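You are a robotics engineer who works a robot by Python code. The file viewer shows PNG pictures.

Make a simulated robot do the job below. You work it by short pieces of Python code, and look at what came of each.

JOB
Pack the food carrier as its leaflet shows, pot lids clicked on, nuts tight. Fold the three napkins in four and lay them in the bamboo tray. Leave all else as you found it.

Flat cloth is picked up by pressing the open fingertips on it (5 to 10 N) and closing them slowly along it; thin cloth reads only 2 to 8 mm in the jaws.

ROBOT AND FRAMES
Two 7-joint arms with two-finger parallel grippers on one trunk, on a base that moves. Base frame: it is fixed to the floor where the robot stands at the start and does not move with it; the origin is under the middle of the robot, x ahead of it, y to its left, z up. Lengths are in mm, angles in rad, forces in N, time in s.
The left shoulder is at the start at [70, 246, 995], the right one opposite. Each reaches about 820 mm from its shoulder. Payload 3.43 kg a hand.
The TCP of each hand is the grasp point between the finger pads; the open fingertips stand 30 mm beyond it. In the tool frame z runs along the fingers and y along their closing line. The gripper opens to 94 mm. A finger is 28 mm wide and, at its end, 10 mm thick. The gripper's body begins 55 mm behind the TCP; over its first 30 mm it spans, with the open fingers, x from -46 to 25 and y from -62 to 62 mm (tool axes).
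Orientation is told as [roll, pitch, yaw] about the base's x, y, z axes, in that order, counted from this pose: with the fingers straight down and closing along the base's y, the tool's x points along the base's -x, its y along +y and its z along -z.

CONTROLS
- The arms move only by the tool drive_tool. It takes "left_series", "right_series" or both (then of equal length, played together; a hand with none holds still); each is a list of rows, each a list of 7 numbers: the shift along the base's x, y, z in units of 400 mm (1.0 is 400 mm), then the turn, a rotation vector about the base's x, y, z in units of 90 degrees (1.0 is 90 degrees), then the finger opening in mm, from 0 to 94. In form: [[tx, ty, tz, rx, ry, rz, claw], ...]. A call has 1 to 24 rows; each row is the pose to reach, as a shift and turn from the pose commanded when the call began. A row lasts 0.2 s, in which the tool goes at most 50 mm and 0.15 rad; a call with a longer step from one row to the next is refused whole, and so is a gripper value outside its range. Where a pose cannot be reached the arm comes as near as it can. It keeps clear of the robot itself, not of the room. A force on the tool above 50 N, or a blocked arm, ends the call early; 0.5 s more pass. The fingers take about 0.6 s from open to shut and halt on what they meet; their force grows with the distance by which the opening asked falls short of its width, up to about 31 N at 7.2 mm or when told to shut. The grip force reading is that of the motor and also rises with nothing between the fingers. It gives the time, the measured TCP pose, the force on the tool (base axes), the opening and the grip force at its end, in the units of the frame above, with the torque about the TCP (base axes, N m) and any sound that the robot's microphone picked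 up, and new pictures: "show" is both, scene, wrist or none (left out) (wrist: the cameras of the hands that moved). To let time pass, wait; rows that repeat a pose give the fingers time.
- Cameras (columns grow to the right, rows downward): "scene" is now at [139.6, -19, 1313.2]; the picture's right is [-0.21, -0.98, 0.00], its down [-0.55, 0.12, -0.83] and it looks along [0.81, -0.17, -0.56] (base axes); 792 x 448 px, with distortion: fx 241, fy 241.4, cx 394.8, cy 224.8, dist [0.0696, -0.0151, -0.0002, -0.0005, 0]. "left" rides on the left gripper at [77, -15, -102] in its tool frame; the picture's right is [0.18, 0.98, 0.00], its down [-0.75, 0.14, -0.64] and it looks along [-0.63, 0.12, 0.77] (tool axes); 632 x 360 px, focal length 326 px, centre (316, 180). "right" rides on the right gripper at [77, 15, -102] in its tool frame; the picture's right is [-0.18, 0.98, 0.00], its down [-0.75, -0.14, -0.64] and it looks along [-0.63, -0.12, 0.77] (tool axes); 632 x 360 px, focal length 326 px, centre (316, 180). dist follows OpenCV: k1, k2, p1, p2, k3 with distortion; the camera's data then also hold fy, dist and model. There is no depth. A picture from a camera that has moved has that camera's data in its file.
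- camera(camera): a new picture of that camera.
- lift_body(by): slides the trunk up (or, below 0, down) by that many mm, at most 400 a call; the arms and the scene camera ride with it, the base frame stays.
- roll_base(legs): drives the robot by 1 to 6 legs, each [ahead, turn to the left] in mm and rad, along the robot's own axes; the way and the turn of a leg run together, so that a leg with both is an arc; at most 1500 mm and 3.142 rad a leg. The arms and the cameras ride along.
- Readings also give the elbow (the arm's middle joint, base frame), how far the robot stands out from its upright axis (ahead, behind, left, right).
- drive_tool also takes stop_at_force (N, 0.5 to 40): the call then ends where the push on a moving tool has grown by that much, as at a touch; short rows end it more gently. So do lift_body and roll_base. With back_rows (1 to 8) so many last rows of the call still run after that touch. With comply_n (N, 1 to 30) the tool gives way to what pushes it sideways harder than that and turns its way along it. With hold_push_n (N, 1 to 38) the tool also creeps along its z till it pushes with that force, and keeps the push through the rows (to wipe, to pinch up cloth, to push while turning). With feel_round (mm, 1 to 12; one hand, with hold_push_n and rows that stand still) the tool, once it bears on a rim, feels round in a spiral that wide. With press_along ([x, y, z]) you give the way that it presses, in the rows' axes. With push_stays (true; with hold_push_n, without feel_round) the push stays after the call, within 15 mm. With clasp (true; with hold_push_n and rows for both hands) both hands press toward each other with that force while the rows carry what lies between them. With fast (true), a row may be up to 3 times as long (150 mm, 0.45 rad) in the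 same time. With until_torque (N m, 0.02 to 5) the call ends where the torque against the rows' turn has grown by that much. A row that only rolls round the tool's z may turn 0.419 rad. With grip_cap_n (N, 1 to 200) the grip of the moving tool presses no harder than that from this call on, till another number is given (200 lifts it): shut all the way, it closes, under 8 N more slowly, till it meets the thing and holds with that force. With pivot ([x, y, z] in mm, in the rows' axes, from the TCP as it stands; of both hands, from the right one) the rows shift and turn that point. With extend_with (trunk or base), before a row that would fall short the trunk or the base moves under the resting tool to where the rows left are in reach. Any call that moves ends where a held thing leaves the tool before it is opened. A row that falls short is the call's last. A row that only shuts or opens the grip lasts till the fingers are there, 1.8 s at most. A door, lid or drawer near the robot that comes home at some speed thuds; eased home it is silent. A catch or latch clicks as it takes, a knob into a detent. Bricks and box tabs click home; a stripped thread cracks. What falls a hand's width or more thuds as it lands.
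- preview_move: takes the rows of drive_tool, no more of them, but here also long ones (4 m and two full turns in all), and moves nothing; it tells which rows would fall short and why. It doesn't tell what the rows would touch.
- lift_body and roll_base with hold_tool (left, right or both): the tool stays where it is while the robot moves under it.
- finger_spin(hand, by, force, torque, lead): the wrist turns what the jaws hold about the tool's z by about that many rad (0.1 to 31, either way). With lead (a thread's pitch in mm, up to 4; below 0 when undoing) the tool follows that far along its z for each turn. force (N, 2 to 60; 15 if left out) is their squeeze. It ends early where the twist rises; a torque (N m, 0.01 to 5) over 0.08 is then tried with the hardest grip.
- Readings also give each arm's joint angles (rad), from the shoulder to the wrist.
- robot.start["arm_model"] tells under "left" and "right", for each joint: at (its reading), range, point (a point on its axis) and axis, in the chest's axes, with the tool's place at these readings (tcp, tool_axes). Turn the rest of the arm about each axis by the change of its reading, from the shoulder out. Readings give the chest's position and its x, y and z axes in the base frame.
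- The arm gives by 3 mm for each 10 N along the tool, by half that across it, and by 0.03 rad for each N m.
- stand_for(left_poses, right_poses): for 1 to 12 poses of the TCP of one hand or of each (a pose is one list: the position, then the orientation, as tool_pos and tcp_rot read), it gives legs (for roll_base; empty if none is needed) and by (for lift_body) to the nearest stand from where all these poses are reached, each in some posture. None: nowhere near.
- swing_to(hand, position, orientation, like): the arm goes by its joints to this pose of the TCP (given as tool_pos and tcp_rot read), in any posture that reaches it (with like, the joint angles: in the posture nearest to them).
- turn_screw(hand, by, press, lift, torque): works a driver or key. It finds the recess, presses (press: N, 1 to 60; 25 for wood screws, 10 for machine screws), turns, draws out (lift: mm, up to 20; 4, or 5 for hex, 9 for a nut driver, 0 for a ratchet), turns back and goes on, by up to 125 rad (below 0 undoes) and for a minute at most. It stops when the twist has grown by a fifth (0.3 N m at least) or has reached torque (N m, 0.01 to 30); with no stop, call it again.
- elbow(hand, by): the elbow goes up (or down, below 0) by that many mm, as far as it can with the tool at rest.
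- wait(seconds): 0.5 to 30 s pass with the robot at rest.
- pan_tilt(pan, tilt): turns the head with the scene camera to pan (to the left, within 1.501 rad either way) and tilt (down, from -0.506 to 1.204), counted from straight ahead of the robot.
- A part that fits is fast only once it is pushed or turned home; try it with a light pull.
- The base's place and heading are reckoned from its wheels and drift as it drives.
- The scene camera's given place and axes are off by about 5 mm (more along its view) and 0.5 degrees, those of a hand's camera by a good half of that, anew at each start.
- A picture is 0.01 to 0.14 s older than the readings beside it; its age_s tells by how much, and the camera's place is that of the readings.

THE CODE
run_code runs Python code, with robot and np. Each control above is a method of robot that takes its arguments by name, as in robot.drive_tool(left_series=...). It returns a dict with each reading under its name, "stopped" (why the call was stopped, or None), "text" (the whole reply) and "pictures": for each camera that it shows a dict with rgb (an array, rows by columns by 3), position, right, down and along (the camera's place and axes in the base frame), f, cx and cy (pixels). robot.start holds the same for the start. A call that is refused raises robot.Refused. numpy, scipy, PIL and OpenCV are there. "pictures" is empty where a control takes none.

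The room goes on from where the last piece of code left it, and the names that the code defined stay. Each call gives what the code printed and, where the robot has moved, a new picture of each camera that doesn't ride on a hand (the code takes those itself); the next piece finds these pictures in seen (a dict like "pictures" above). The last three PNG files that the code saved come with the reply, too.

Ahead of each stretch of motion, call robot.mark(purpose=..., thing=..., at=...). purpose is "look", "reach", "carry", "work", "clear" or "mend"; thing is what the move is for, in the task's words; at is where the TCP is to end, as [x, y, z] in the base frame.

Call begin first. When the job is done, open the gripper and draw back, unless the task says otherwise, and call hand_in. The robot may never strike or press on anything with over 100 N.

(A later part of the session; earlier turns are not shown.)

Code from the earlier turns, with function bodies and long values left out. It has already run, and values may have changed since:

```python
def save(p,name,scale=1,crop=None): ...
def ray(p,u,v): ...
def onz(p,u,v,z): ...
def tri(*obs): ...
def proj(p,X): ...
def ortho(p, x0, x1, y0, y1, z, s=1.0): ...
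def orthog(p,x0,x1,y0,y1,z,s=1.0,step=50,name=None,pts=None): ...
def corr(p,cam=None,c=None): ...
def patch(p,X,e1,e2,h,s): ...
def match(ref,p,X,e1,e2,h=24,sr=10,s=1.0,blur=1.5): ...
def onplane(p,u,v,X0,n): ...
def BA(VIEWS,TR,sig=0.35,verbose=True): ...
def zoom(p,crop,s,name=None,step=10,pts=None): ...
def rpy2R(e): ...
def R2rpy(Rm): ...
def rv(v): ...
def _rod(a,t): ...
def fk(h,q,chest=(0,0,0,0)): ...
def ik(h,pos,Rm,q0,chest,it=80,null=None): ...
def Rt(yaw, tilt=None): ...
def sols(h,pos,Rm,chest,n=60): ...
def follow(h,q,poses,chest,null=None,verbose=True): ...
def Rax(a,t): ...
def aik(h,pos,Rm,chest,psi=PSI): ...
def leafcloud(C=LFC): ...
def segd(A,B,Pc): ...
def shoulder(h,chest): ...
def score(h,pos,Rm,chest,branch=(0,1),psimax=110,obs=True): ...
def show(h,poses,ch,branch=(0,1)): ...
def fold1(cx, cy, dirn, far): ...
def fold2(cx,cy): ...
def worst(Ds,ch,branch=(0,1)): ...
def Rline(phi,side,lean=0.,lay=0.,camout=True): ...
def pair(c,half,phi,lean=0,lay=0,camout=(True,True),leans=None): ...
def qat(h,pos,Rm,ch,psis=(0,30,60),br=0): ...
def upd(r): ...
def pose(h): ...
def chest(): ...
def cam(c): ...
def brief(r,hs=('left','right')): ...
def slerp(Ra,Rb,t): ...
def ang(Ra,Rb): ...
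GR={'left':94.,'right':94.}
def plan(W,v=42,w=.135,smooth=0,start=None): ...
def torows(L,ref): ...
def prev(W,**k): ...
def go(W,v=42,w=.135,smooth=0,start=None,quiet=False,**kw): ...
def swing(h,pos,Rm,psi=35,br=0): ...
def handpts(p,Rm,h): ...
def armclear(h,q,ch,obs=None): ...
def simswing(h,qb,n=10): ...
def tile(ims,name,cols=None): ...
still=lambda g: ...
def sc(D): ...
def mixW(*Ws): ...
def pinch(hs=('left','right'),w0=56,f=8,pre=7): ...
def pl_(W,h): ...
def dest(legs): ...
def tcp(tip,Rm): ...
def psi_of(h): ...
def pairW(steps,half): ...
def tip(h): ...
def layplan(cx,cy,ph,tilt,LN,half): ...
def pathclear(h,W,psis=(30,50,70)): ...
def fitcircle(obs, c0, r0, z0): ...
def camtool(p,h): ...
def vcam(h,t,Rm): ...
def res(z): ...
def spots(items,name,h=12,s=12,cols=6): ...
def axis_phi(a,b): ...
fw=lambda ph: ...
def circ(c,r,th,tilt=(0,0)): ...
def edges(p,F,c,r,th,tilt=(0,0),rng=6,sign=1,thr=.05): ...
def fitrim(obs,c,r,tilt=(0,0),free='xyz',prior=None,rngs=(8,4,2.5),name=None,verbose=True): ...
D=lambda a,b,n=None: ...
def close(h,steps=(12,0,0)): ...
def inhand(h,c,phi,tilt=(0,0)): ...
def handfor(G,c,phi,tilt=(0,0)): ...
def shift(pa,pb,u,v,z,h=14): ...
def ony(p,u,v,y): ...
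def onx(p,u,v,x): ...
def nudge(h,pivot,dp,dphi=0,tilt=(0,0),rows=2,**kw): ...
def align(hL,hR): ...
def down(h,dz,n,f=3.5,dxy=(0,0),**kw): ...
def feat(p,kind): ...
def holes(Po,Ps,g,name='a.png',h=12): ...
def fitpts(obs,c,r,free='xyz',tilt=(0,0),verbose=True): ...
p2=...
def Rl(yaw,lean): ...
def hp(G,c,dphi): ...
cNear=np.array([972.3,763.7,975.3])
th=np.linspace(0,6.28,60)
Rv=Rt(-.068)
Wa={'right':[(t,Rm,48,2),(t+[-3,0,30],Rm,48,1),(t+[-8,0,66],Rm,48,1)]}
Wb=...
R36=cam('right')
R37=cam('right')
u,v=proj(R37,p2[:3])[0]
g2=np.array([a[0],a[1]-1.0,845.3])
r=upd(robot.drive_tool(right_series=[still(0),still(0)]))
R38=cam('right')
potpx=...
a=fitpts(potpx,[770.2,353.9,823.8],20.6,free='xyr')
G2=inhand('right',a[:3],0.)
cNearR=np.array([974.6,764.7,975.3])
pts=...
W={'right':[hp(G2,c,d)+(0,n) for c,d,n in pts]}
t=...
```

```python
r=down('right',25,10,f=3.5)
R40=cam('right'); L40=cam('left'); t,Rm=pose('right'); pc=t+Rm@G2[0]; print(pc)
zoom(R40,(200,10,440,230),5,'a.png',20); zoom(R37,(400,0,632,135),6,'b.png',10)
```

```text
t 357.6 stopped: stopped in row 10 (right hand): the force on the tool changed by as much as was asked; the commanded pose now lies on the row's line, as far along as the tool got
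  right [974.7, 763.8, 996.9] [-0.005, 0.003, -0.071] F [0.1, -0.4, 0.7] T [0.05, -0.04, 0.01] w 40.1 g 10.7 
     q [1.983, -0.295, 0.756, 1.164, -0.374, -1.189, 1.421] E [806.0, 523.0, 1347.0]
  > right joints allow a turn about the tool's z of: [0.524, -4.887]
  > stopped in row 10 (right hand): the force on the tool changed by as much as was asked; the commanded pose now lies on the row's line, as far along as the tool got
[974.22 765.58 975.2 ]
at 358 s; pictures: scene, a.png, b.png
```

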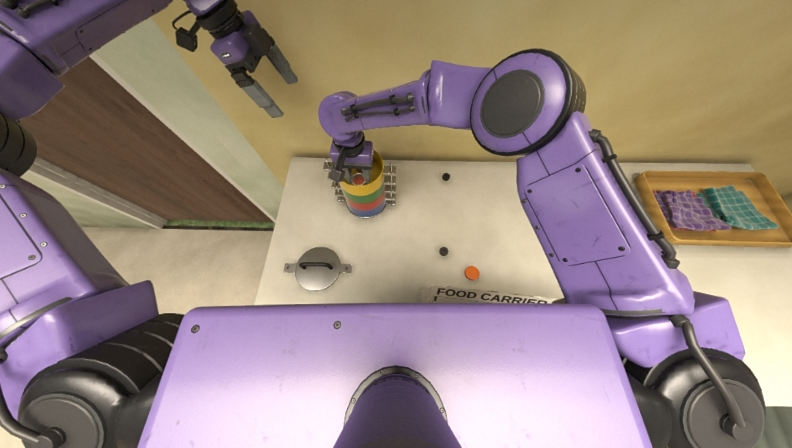

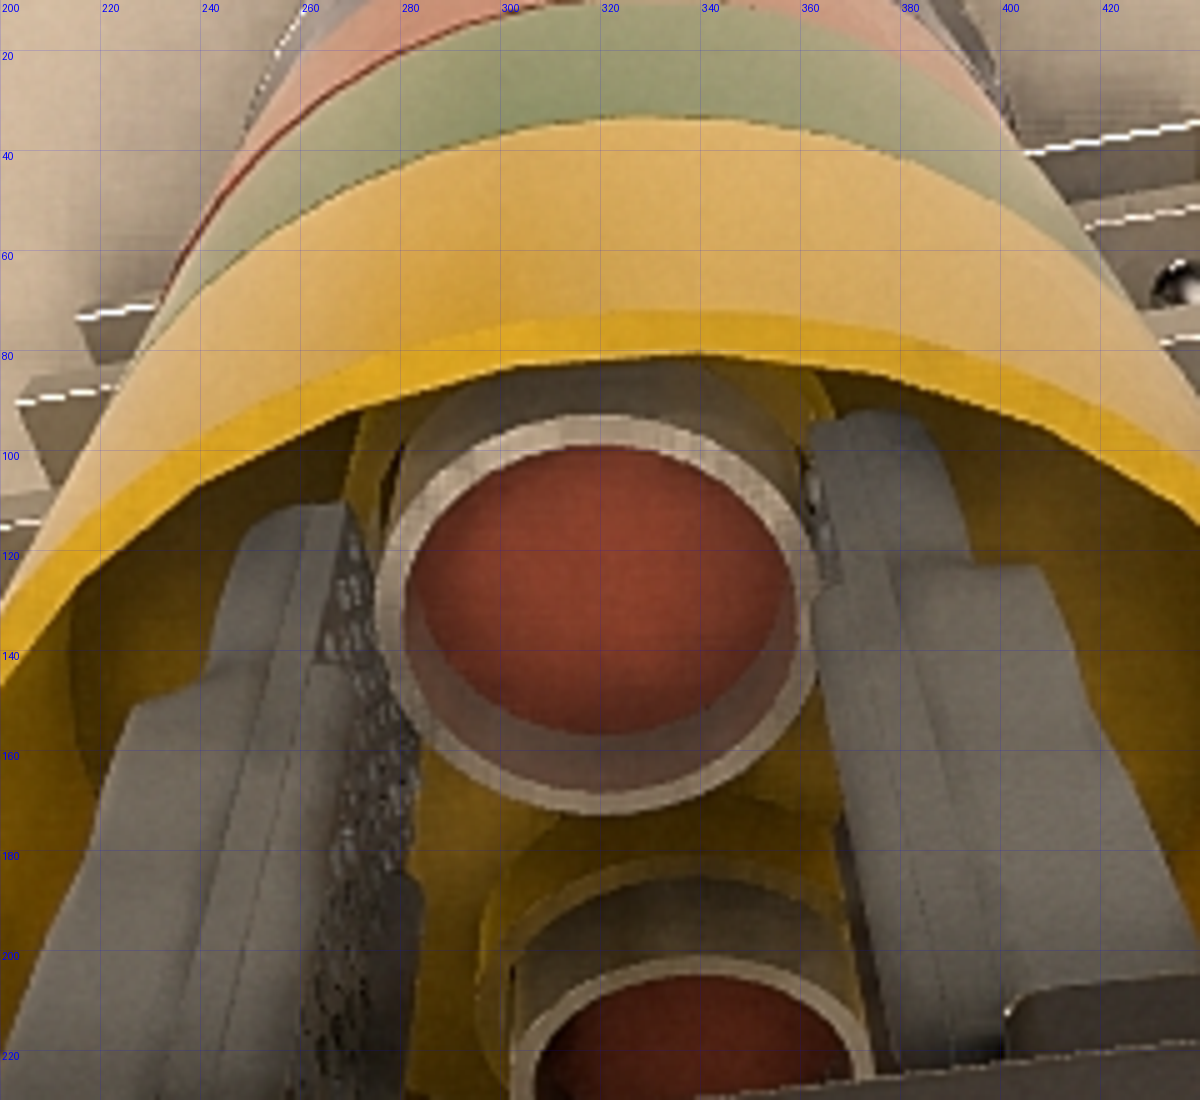

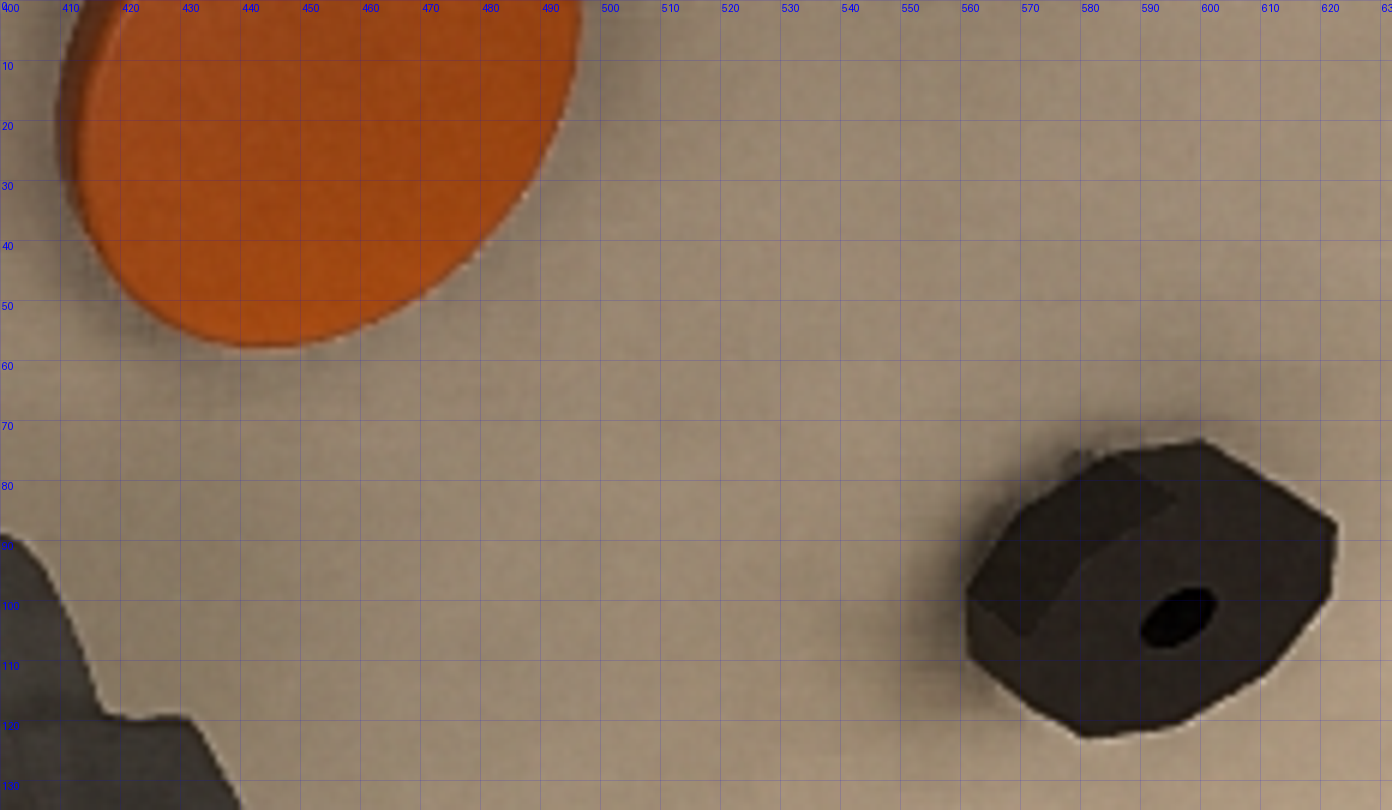

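```python
l2r=fitpts([(R37,[(413,24),(420,0),(420,47.5),(444,58),(470,49.5),(488,31),(497,0)],0,0)],[750,428,809],21,free='xyr')
l2b=fitpts([(R37,[(409.3,18),(414,0)],0,0)],[l2r[0],l2r[1],800],l2r[3],free='z')
for h in ('left','right'):
    for y in (-1.57,-.8,0,.8,1.57,3.0):
        s,q,E=score(h,[633.3,779,833.],Rt(y),chest(),branch=(0,)); print(h,y,round(float(s),2),None if q is None else np.round(q,2),None if q is None else np.round(E))
for y in (-1.57,0):
    r=robot.stand_for(left_poses=[[633.3,779,833.,0,0,y]]); print(y,r.get('legs'),r.get('by'),r['text'][:300])
r=robot.stand_for(right_poses=[[633.3,779,833.,0,0,2.5]]); print(r['text'][:300])
```

```text
fit [750.75 429.45 809.    21.12] [0.0, 0.0] res [-0.1, -0.1, 0.2, -0.1, -0.0, -0.1, 0.1]
fit [750.75 429.45 800.04  21.12] [0.0, 0.0] res [0.0, -0.0]
left -1.57 0.11 [ 1.82 -0.27  0.45  2.41 -2.33 -0.78  1.64] [ 819.  821. 1299.]
left -0.8 0.11 [ 1.82 -0.27  0.45  2.41 -2.33 -0.78  2.41] [ 819.  821. 1299.]
left 0 0.11 [ 1.62  0.1   0.52  2.41 -2.16 -1.06  2.87] [ 835.  927. 1247.]
left 0.8 0.11 [ 1.82 -0.27  0.45  2.41 -2.33 -0.78 -2.27] [ 819.  821. 1299.]
left 1.57 0.11 [ 1.82 -0.27  0.45  2.41 -2.33 -0.78 -1.5 ] [ 819.  821. 1299.]
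left 3.0 0.11 [ 1.82 -0.27  0.45  2.41 -2.33 -0.78 -0.07] [ 819.  821. 1299.]
right -1.57 0.18 [ 1.12 -0.2   1.07  1.78 -1.64 -1.56 -2.08] [ 794.  502. 1125.]
right -0.8 0.16 [ 1.19 -0.24  1.03  1.78 -1.62 -1.49 -2.84] [ 799.  512. 1141.]
right 0 0.18 [ 1.12 -0.2   1.07  1.78 -1.64 -1.56  2.63] [ 794.  502. 1125.]
right 0.8 0.18 [ 1.12 -0.2   1.07  1.78 -1.64 -1.56  1.83] [ 794.  502. 1125.]
right 1.57 0.18 [ 1.12 -0.2   1.07  1.78 -1.64 -1.56  1.06] [ 794.  502. 1125.]
right 3.0 0.18 [ 1.12 -0.2   1.07  1.78 -1.64 -1.56 -0.37] [ 794.  502. 1125.]
-1.57 [] 0.0 legs: []
by: 0.0
0 [] 0.0 legs: []
by: 0.0
legs: []
by: 0.0
at 358 s; pictures: scene
```

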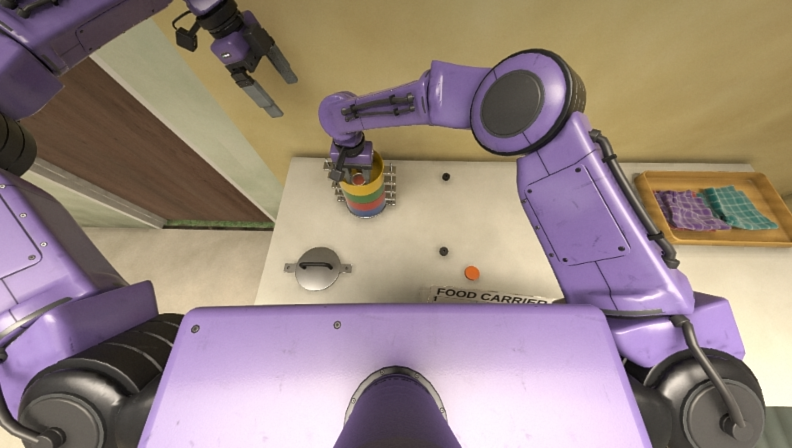

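```python
t,Rm=pose('right')
potN_tcp=t.copy()
gl=np.array([750.7,428.5,832.6]); Rv=Rt(-.068)
Wa={'right':[(t,Rm,48,2),(t+[0,0,30],Rm,48,1),(t+[-3,-3,64],Rm,48,1)]}
Wb={'right':[(t+[-40,-50,80],Rv,50),(np.array([865,570,1020.]),Rv,54),(np.array([795,460,920.]),Rv,56),(gl+[0,0,32],Rv,56)]}
print(pathclear('right',Wb,(20,40,60)), pathclear('right',{'right':[(gl,Rv)]},(20,40,60)))
if prev(mixW(Wa,Wb)):
    robot.mark(purpose='clear',thing='second pot',at=(t+[-3,-3,64]).tolist())
    go(Wa,quiet=True)
    R41=cam('right'); L41=cam('left')
    robot.mark(purpose='reach',thing='first pot lid',at=gl.tolist())
    go(Wb,smooth=1)
    R42=cam('right'); L42=cam('left'); S32=cam('scene'); save(R41,'b.png'); u,v=proj(R42,l2r[:3])[0]; print(u,v,psi_of('right'))
    zoom(R42,(int(u)-55,max(0,int(v)-60),int(u)+55,int(v)+50),9,'c.png',10)
```

```text
[[154, 154, 153], [115, 115, 115], [55, 55, 55], [39, 39, 39]] [[54, 54, 54]]
preview 17 rows: every row is in reach
t 362.5 stopped: None
  right [750.3, 429.0, 864.1] [0.0, 0.0, -0.07] F [-0.2, -0.3, 0.8] T [0.04, -0.03, 0.01] w 57.0 g 0.0 
     q [2.079, 0.456, 0.154, 2.396, -2.166, -0.562, 2.264] E [794.0, 296.0, 1359.0]
  > right joints allow a turn about the tool's z of: [1.047, -6.109]
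317.45461340111666 104.3420107041512 29.0
at 363 s; pictures: scene, b.png, c.png
```

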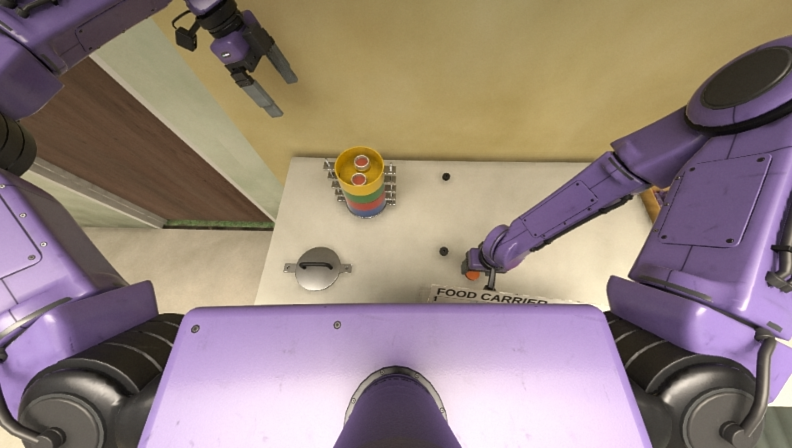

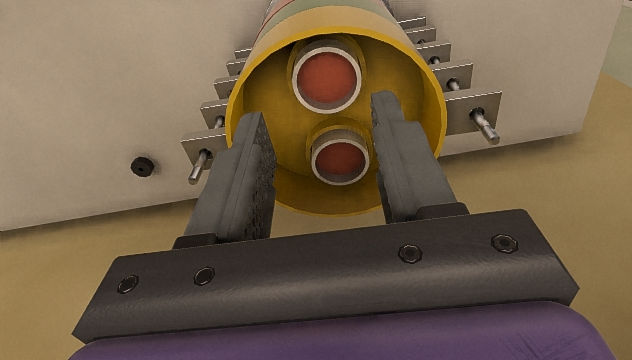

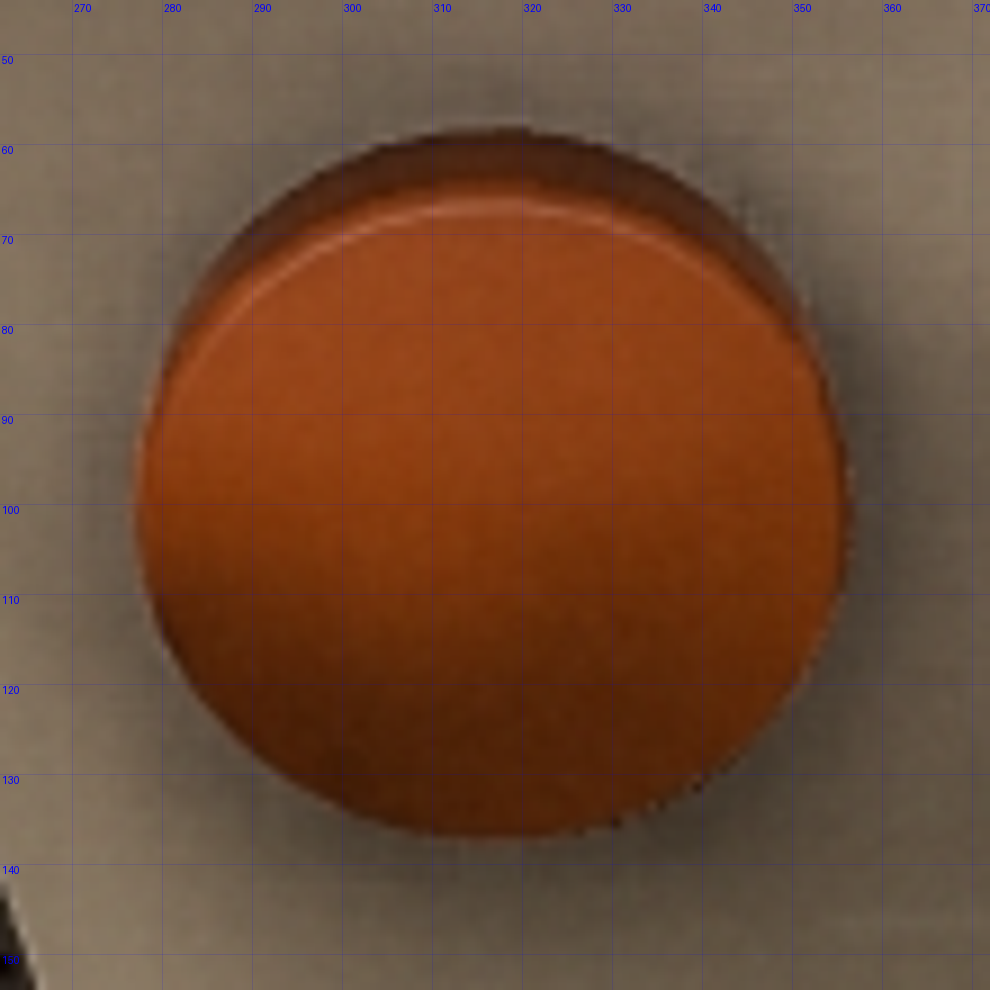

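```python
a=fitpts([(R42,[(316,64.5),(276.8,100),(356.3,100),(317,137.2),(290,127.5),(345,126.5)],0,0),(R42,[(317,58),(295,65),(340,65)],0,-9)],[750.7,429,809],21.1,free='xyr')
gl=np.array([a[0]+.3,a[1]-1.3,832.4])
go({'right':[(gl+[0,0,12],Rv,53,1),(gl,Rv,52,2)]})
r=upd(robot.drive_tool(right_series=[still(0),still(0)],grip_cap_n=22)); GR['right']=0; brief(r,['right'])
R43=cam('right'); zoom(R43,(250,60,390,190),7,'a.png',10)
zoom(R41,(275,25,385,195),6,'b.png',10)
```

```text
fit [750.31 429.2  809.    20.95] [0.0, 0.0] res [-0.0, 0.5, -0.1, -0.1, -0.1, 0.0, -0.0, -0.5, 0.3]
t 363.6 stopped: None
  right [750.3, 427.8, 832.6] [0.0, 0.0, -0.061] F [-0.1, -0.3, 0.2] T [0.02, -0.02, 0.01] w 53.0 g 0.1 
     q [1.941, 0.487, 0.19, 2.309, -2.229, -0.602, 2.283] E [802.0, 288.0, 1324.0]
  > right joints allow a turn about the tool's z of: [1.047, -6.109]
t 364.9 stopped: None
  right [750.5, 427.8, 832.5] [0.0, 0.0, -0.061] F [-0.3, -0.2, 0.5] T [0.02, -0.05, 0.01] w 40.9 g 18.4 
     q [1.941, 0.487, 0.19, 2.309, -2.227, -0.602, 2.283] E [802.0, 288.0, 1324.0]
  > right joints allow a turn about the tool's z of: [1.047, -6.109]
at 365 s; pictures: scene, a.png, b.png
```

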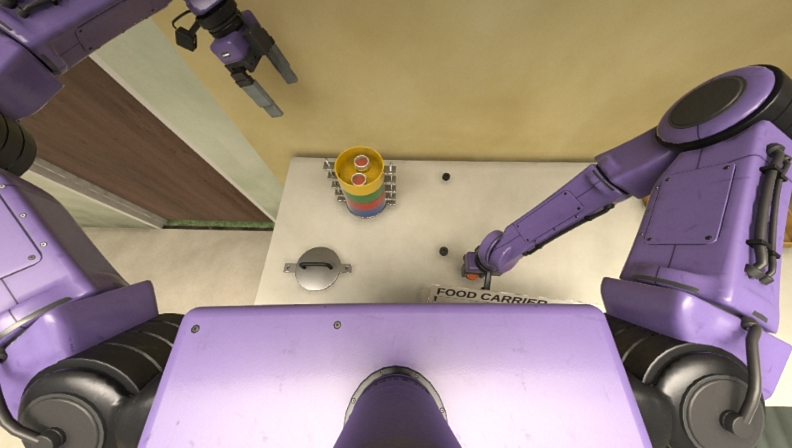

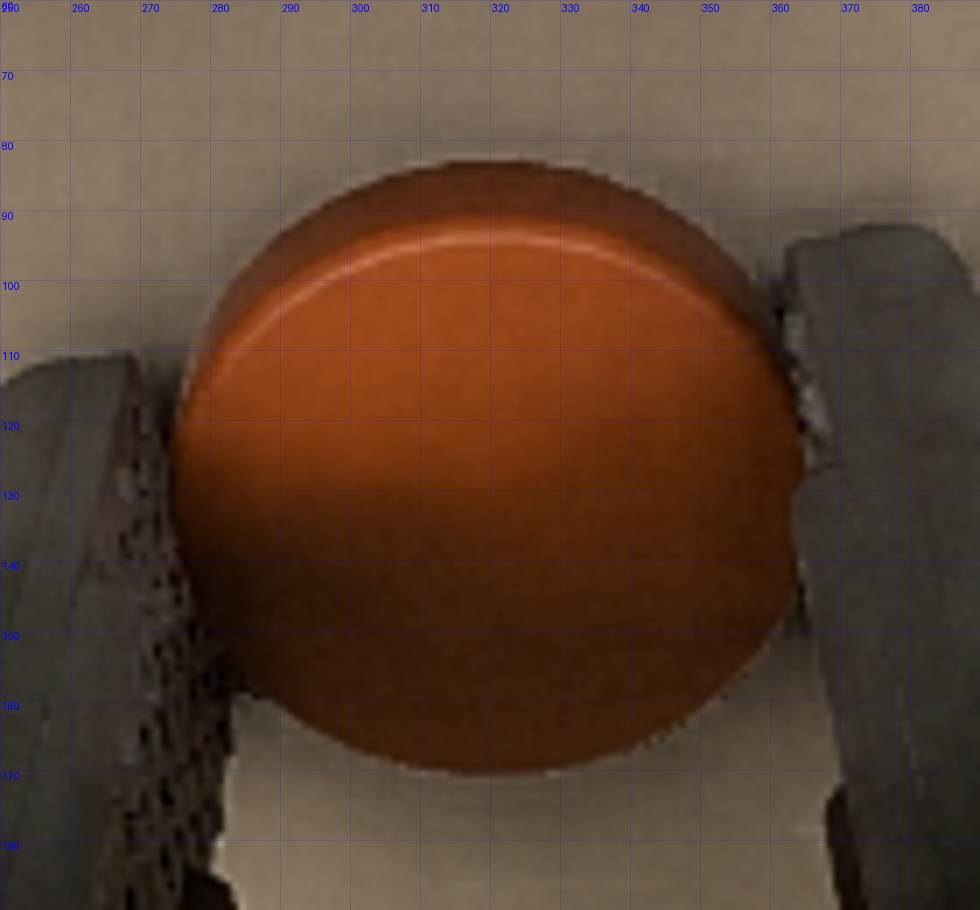

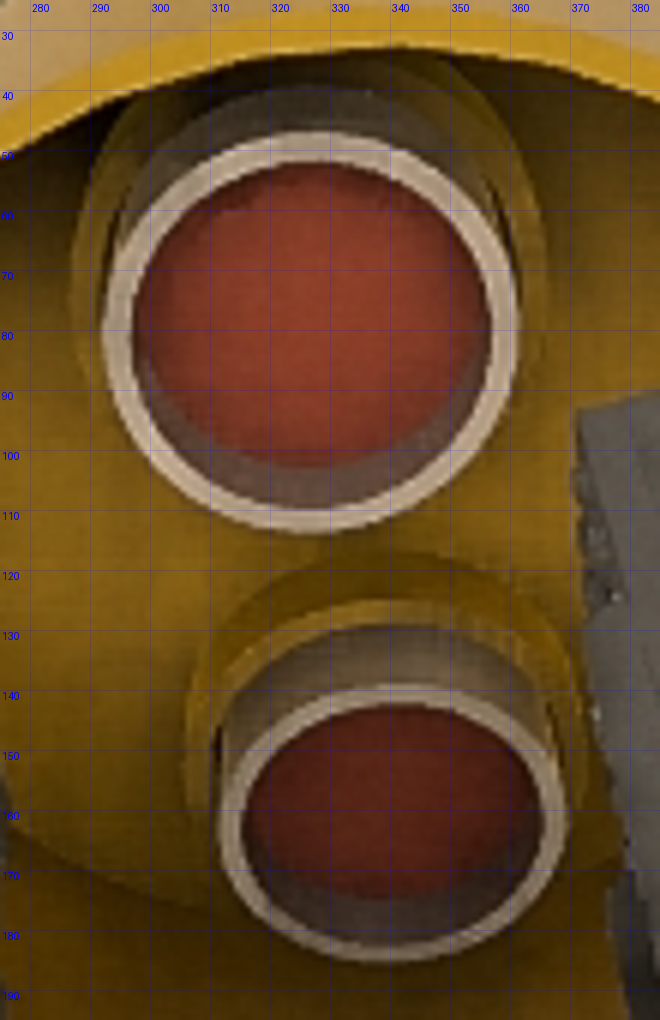

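```python
a=fitpts([(R43,[(320,90.8),(274.3,130),(320,170.6),(290,161),(350,161)],0,0),(R43,[(320,83),(295,90),(345,90)],0,-9)],[750.3,429.2,809],21.,free='xyr')
G3=inhand('right',a[:3],0.); print(G3[0])
pN=fitpts([(R41,[(292,80),(327,46.7),(361.6,80),(326,114)],0,0),(R41,[(296.8,80),(327,51.8),(357,80),(326,109.8)],-2.5,0)],[974,765,975.2],20.6,free='xyr')
pF=fitpts([(R41,[(311.4,163),(341,138.8),(369.6,161),(340,185.6)],0,0),(R41,[(315.2,163),(341,142),(365.7,161),(340,182.8)],-2.5,0)],[1036,761,975.2],20.6,free='xyr')
cL=np.array([1036.5,761.0,975.2+9])
pts=[(a[:3]+[4,0,25],0,2),(a[:3]+[60,40,115],0,1),(np.array([900,570,1030.]),0,1),(np.array([985,690,1062.]),0,1),(cL+[-6,-10,62],0,1),(cL+[0,0,35],0,1),(cL+[0,0,10],0,2)]
W={'right':[hp(G3,c,d)+(0,n) for c,d,n in pts]}
print(pathclear('right',W,(20,40)))
if prev(W,v=40):
    robot.mark(purpose='carry',thing='first pot lid onto the far pot',at=hp(G3,cL,0)[0].tolist())
    go(W,v=40,w=.11)
    R44=cam('right'); L44=cam('left')
    t,Rm=pose('right'); pc=t+Rm@G3[0]; print(pc)
    zoom(R44,(240,40,400,190),7,'a.png',10,pts=np.r_[proj(R44,circ(cL-[0,0,9],20.5,th,(0,0))),proj(R44,circ(cL-[0,0,9],18.,th,(0,0)))])
    zoom(L44,(255,40,355,140),10,'b.png',10)
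```

```text
fit [750.29 429.77 809.    20.75] [0.0, 0.0] res [0.8, -0.0, 0.0, -0.0, 0.1, -0.3, -0.2, -0.4]
[ 0.33  1.96 23.5 ]
fit [974.76 765.5  975.2   20.93] [0.0, 0.0] res [0.3, 0.3, 0.2, 0.4, -0.4, -0.2, -0.3, -0.3]
fit [1036.72  761.25  975.2    20.95] [0.0, 0.0] res [0.1, 0.1, 0.2, 0.2, -0.2, -0.0, -0.2, -0.1]
[[46, 46], [61, 61], [153, 153], [153, 153], [153, 151], [151, 148], [149, 145]]
preview 19 rows: every row is in reach
t 369.4 stopped: None
  right [1036.8, 759.3, 1017.7] [-0.002, -0.002, -0.063] F [-0.3, 0.1, 0.4] T [-0.02, -0.05, 0.01] w 40.9 g 17.9 
     q [1.855, -0.34, 0.73, 0.806, -0.267, -1.401, 1.304] E [810.0, 534.0, 1312.0]
  > right joints allow a turn about the tool's z of: [0.873, -4.538]
[1036.64  761.22  994.2 ]
at 369 s; pictures: scene, a.png, b.png
```

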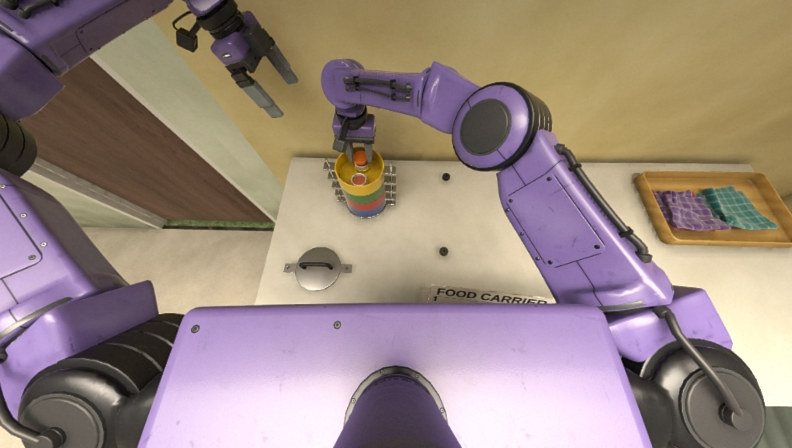

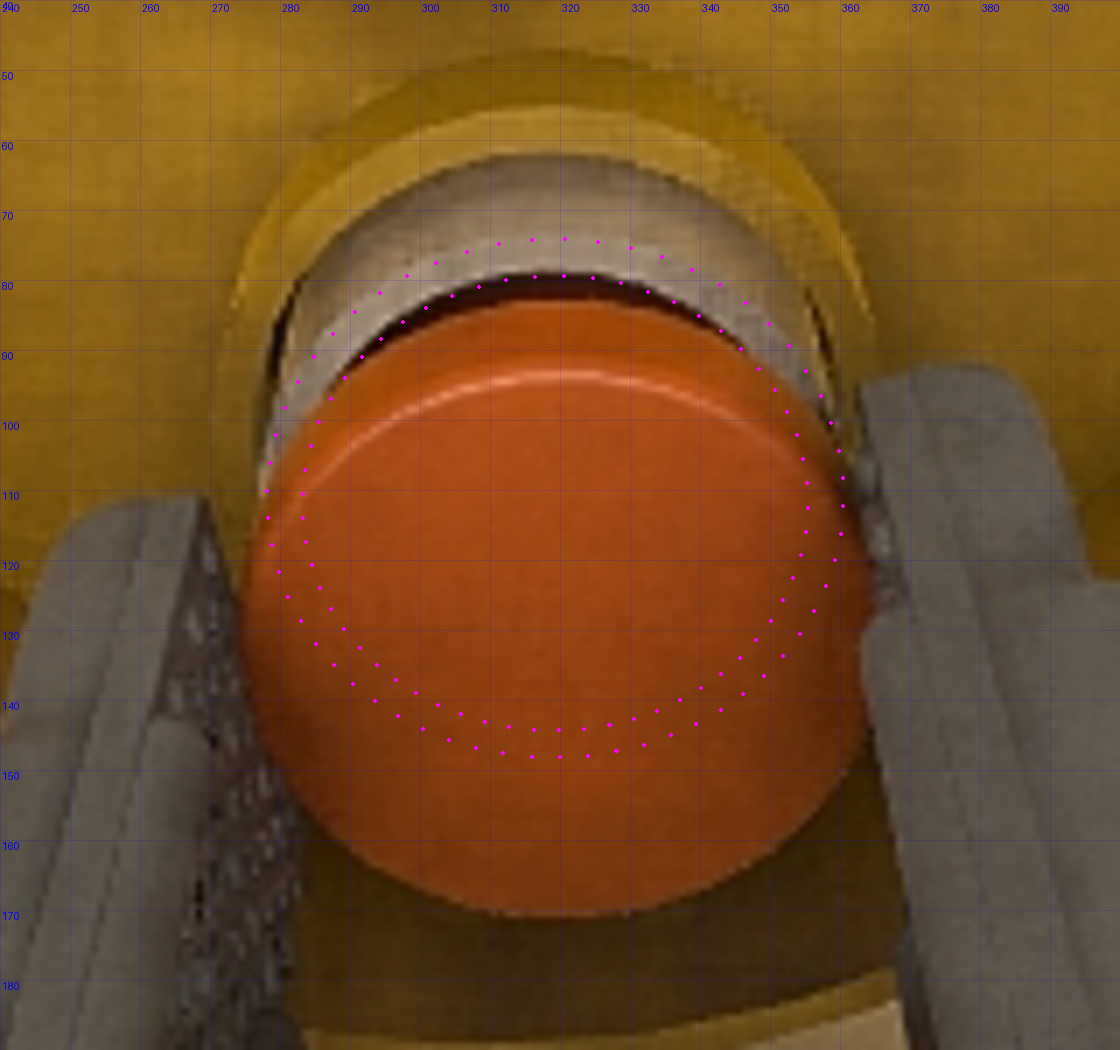

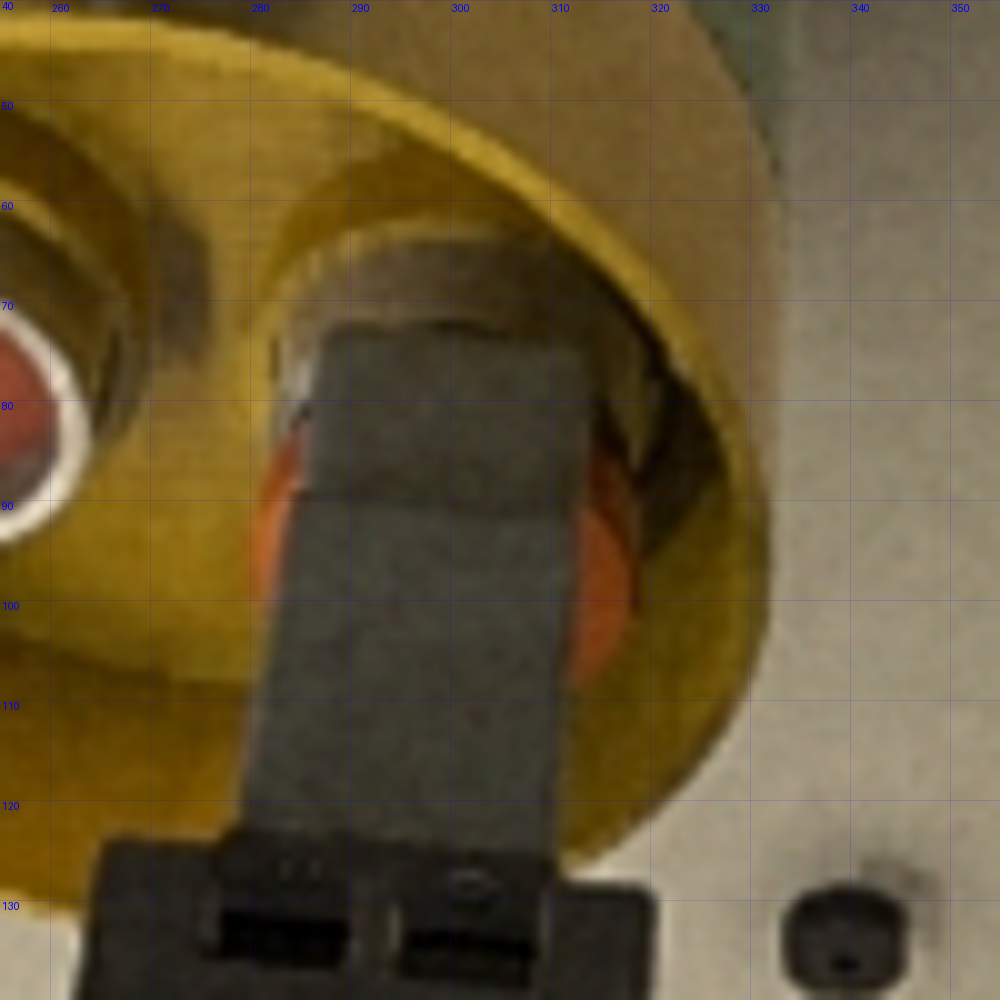

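```python
r=down('right',18,9,f=4,dxy=(-.3,-.3))
t,Rm=pose('right'); print('lid top',t+Rm@G3[0]); print([l for l in r['text'].split('\n') if 'sound' in l or 'click' in l])
R45=cam('right'); zoom(R45,(240,40,400,190),7,'a.png',10)
```

```text
t 371.4 stopped: stopped in row 8 (right hand): the force on the tool changed by as much as was asked; the commanded pose now lies on the row's line, as far along as the tool got
  right [1036.2, 759.2, 1009.0] [-0.004, -0.002, -0.063] F [0.0, -0.5, 0.4] T [0.06, -0.05, 0.01] w 40.9 g 18.8 
     q [1.841, -0.346, 0.717, 0.801, -0.272, -1.384, 1.299] E [811.0, 536.0, 1308.0]
  > right joints allow a turn about the tool's z of: [0.698, -4.538]
  > stopped in row 8 (right hand): the force on the tool changed by as much as was asked; the commanded pose now lies on the row's line, as far along as the tool got
lid top [1036.04  761.08  985.49]
[]
at 371 s; pictures: scene, a.png
```

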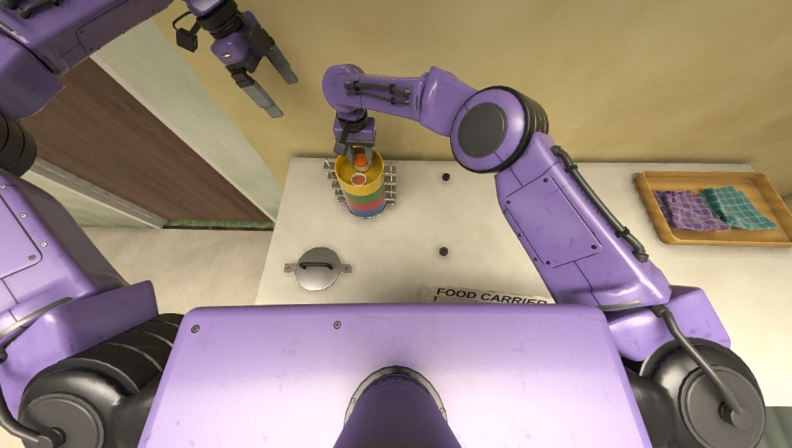

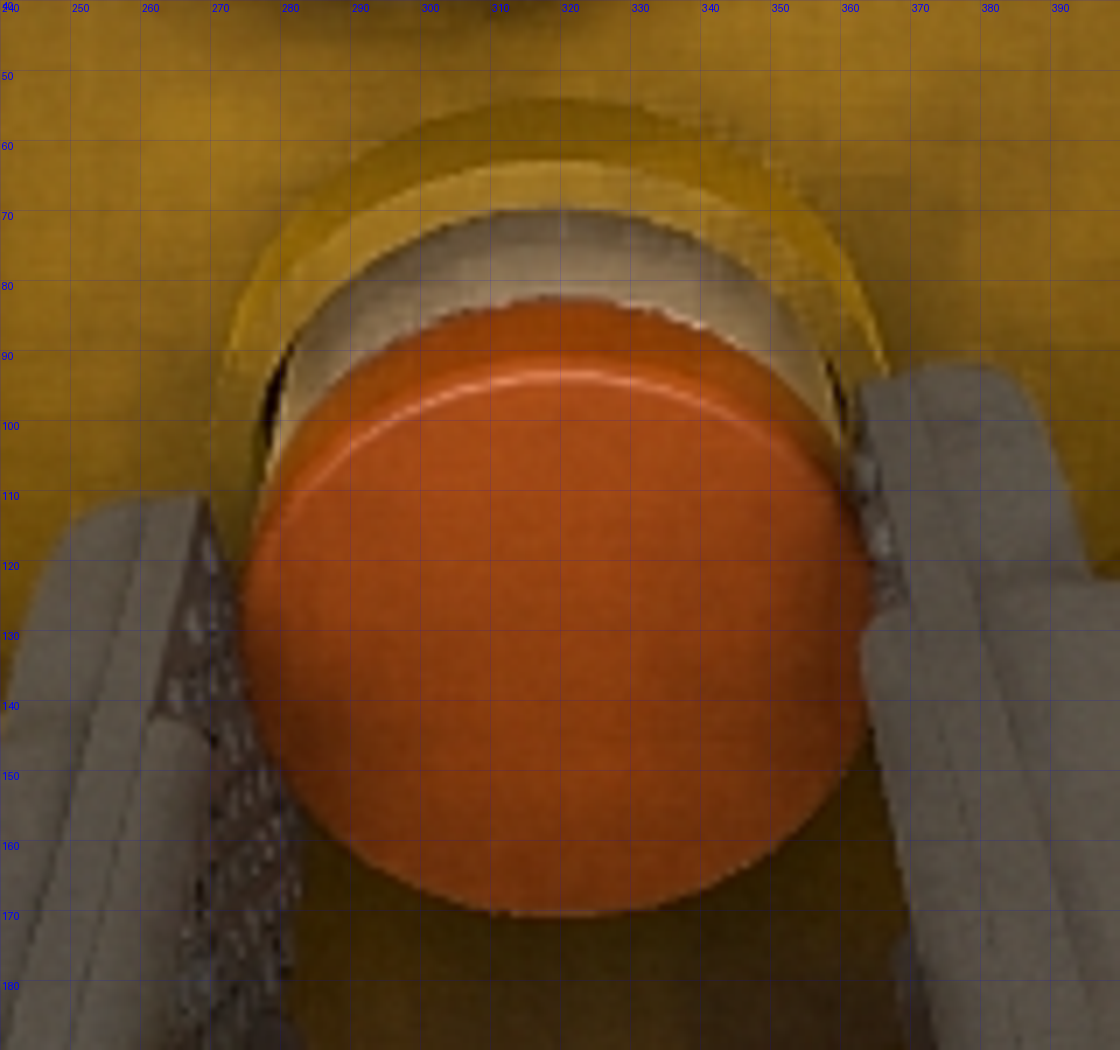

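```python
def sounds(r): 
    print([l for l in r['text'].split('\n') if any(k in l.lower() for k in ('sound','click','heard','thud','snap','microphone'))])
robot.mark(purpose='work',thing='first pot lid, press home',at=[1036.2,759.2,1005.])
r=upd(robot.drive_tool(right_series=[still(0)]*8,hold_push_n=24)); brief(r,['right']); sounds(r); print(r['text'][-500:])
t,Rm=pose('right'); print('lid top',t+Rm@G3[0])
R46=cam('right'); zoom(R46,(240,40,400,190),7,'a.png',10)
```

```text
t 373.1 stopped: None
  right [1036.0, 758.8, 1007.4] [0.003, -0.007, -0.066] F [-1.3, -1.2, 24.1] T [0.01, 0.0, 0.01] w 40.9 g 18.8 
     q [1.829, -0.349, 0.712, 0.787, -0.272, -1.377, 1.29] E [811.0, 536.0, 1305.0]
  > right joints allow a turn about the tool's z of: [0.524, -4.538]
  > heard: snap
['heard: snap']
idth: 40.9
right_finger_force: 18.8
right_joint angles: [1.829, -0.349, 0.712, 0.787, -0.272, -1.377, 1.29]
right_elbow: [811.0, 536.0, 1305.0]
right joints allow a turn about the tool's z of: [0.524, -4.538]
trunk travel left (down, up): [-839.0, 1.0]
robot x, y, heading: [479.1, 660.0, 0.009]
stands out: [650.0, 270.0, 500.0, 320.0]
chest position: [473.9, 661.6, 1258.7]
chest axes: [[1.0, 0.0095, 0.0029], [-0.0095, 1.0, 0.0005], [-0.0029, -0.0006, 1.0]]
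head pan, tilt: [0.0, 1.15]
heard: snap
lid top [1035.97  760.83  983.9 ]
at 373 s; pictures: scene, a.png
```

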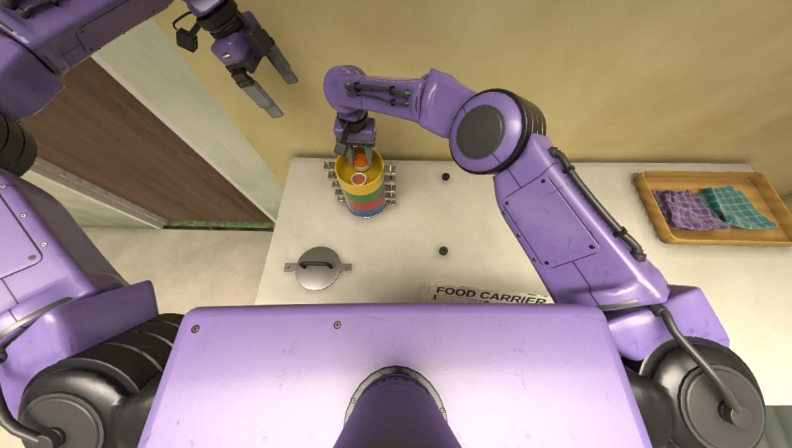

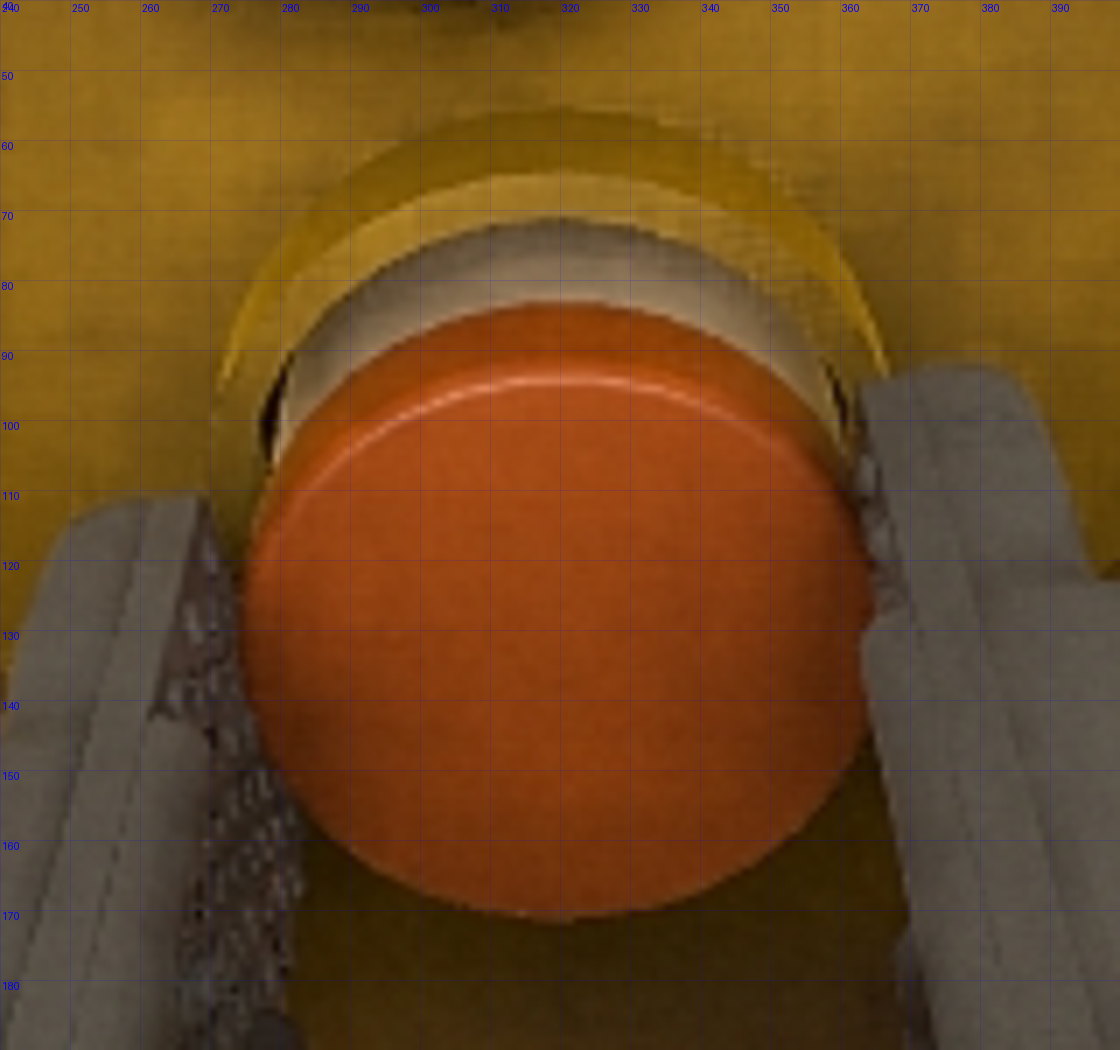

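```python
robot.mark(purpose='work',thing='first pot lid, check with a light pull',at=[1036.2,759.2,1013.])
r=upd(robot.drive_tool(right_series=[[0,0,3/400,0,0,0,0.],[0,0,6/400,0,0,0,0.]])); brief(r,['right']); sounds(r)
t,Rm=pose('right'); print('lid top',t+Rm@G3[0])
R47=cam('right'); zoom(R47,(240,40,400,190),7,'a.png',10)
```

```text
t 374.0 stopped: None
  right [1036.1, 758.9, 1007.4] [0.003, -0.003, -0.065] F [-0.6, -0.8, 12.7] T [0.03, -0.02, 0.02] w 40.9 g 18.7 
     q [1.812, -0.325, 0.773, 0.794, -0.342, -1.4, 1.323] E [814.0, 531.0, 1302.0]
  > right joints allow a turn about the tool's z of: [0.873, -4.538]
[]
lid top [1035.98  760.94  983.91]
at 374 s; pictures: scene, a.png
```

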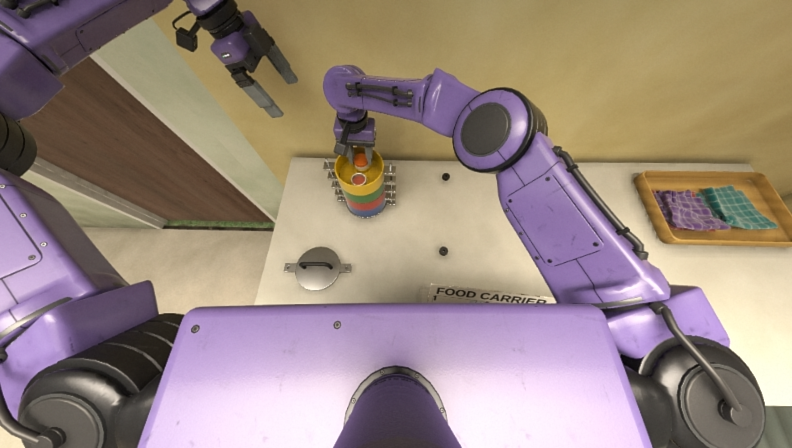

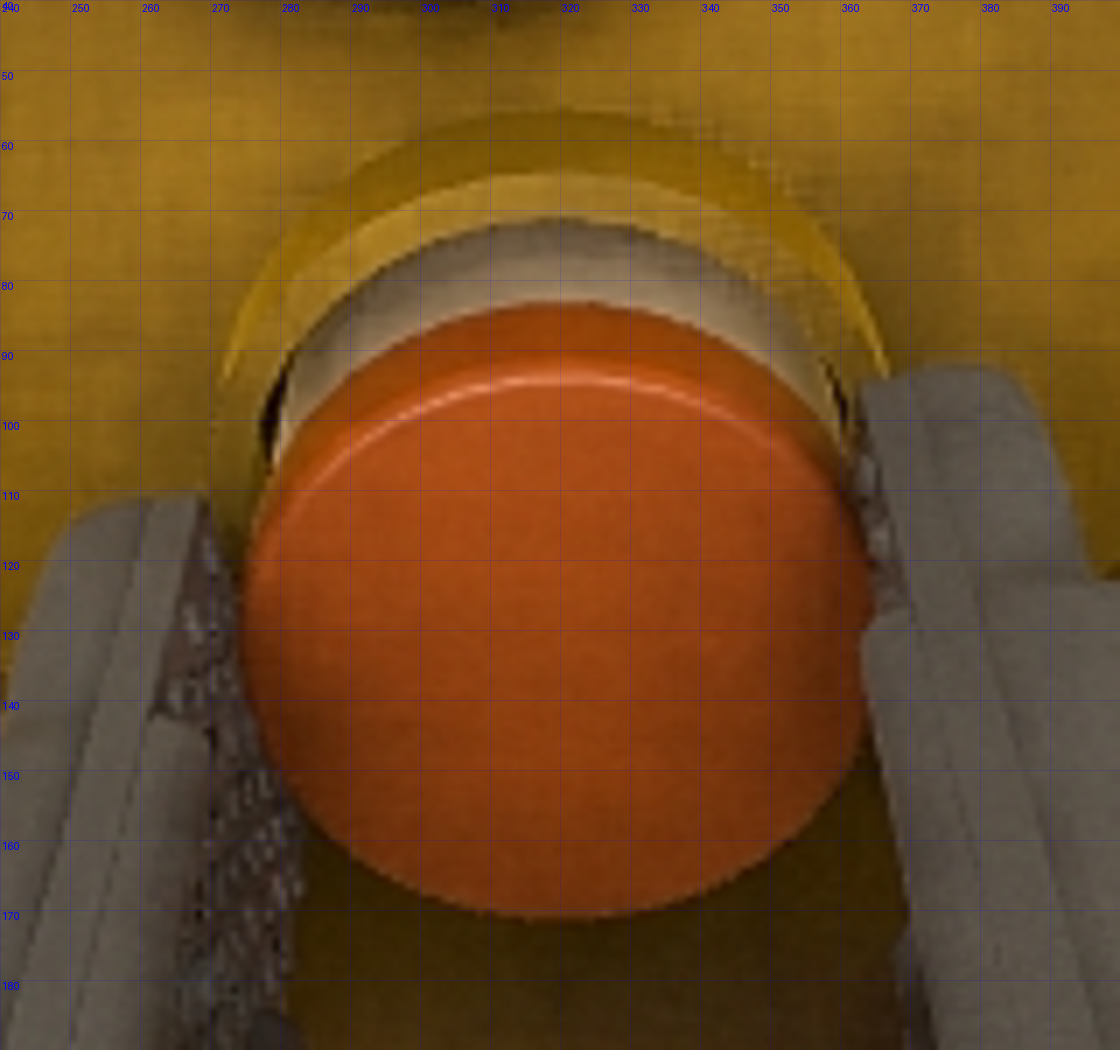

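```python
r=upd(robot.drive_tool(right_series=[[0,0,5.5/400,0,0,0,0.],[0,0,11/400,0,0,0,0.]])); brief(r,['right']); sounds(r)
t,Rm=pose('right'); print('lid top',t+Rm@G3[0])
R47=cam('right'); zoom(R47,(240,40,400,190),7,'a.png',10)
```

```text
t 374.9 stopped: None
  right [1036.5, 758.4, 1013.6] [0.0, 0.002, -0.065] F [0.3, -0.1, 0.0] T [0.0, 0.03, 0.0] w 40.9 g 19.1 
     q [1.827, -0.319, 0.778, 0.805, -0.33, -1.412, 1.326] E [814.0, 530.0, 1306.0]
  > right joints allow a turn about the tool's z of: [1.047, -4.538]
[]
lid top [1036.25  760.38  990.1 ]
at 375 s; pictures: scene, a.png
```

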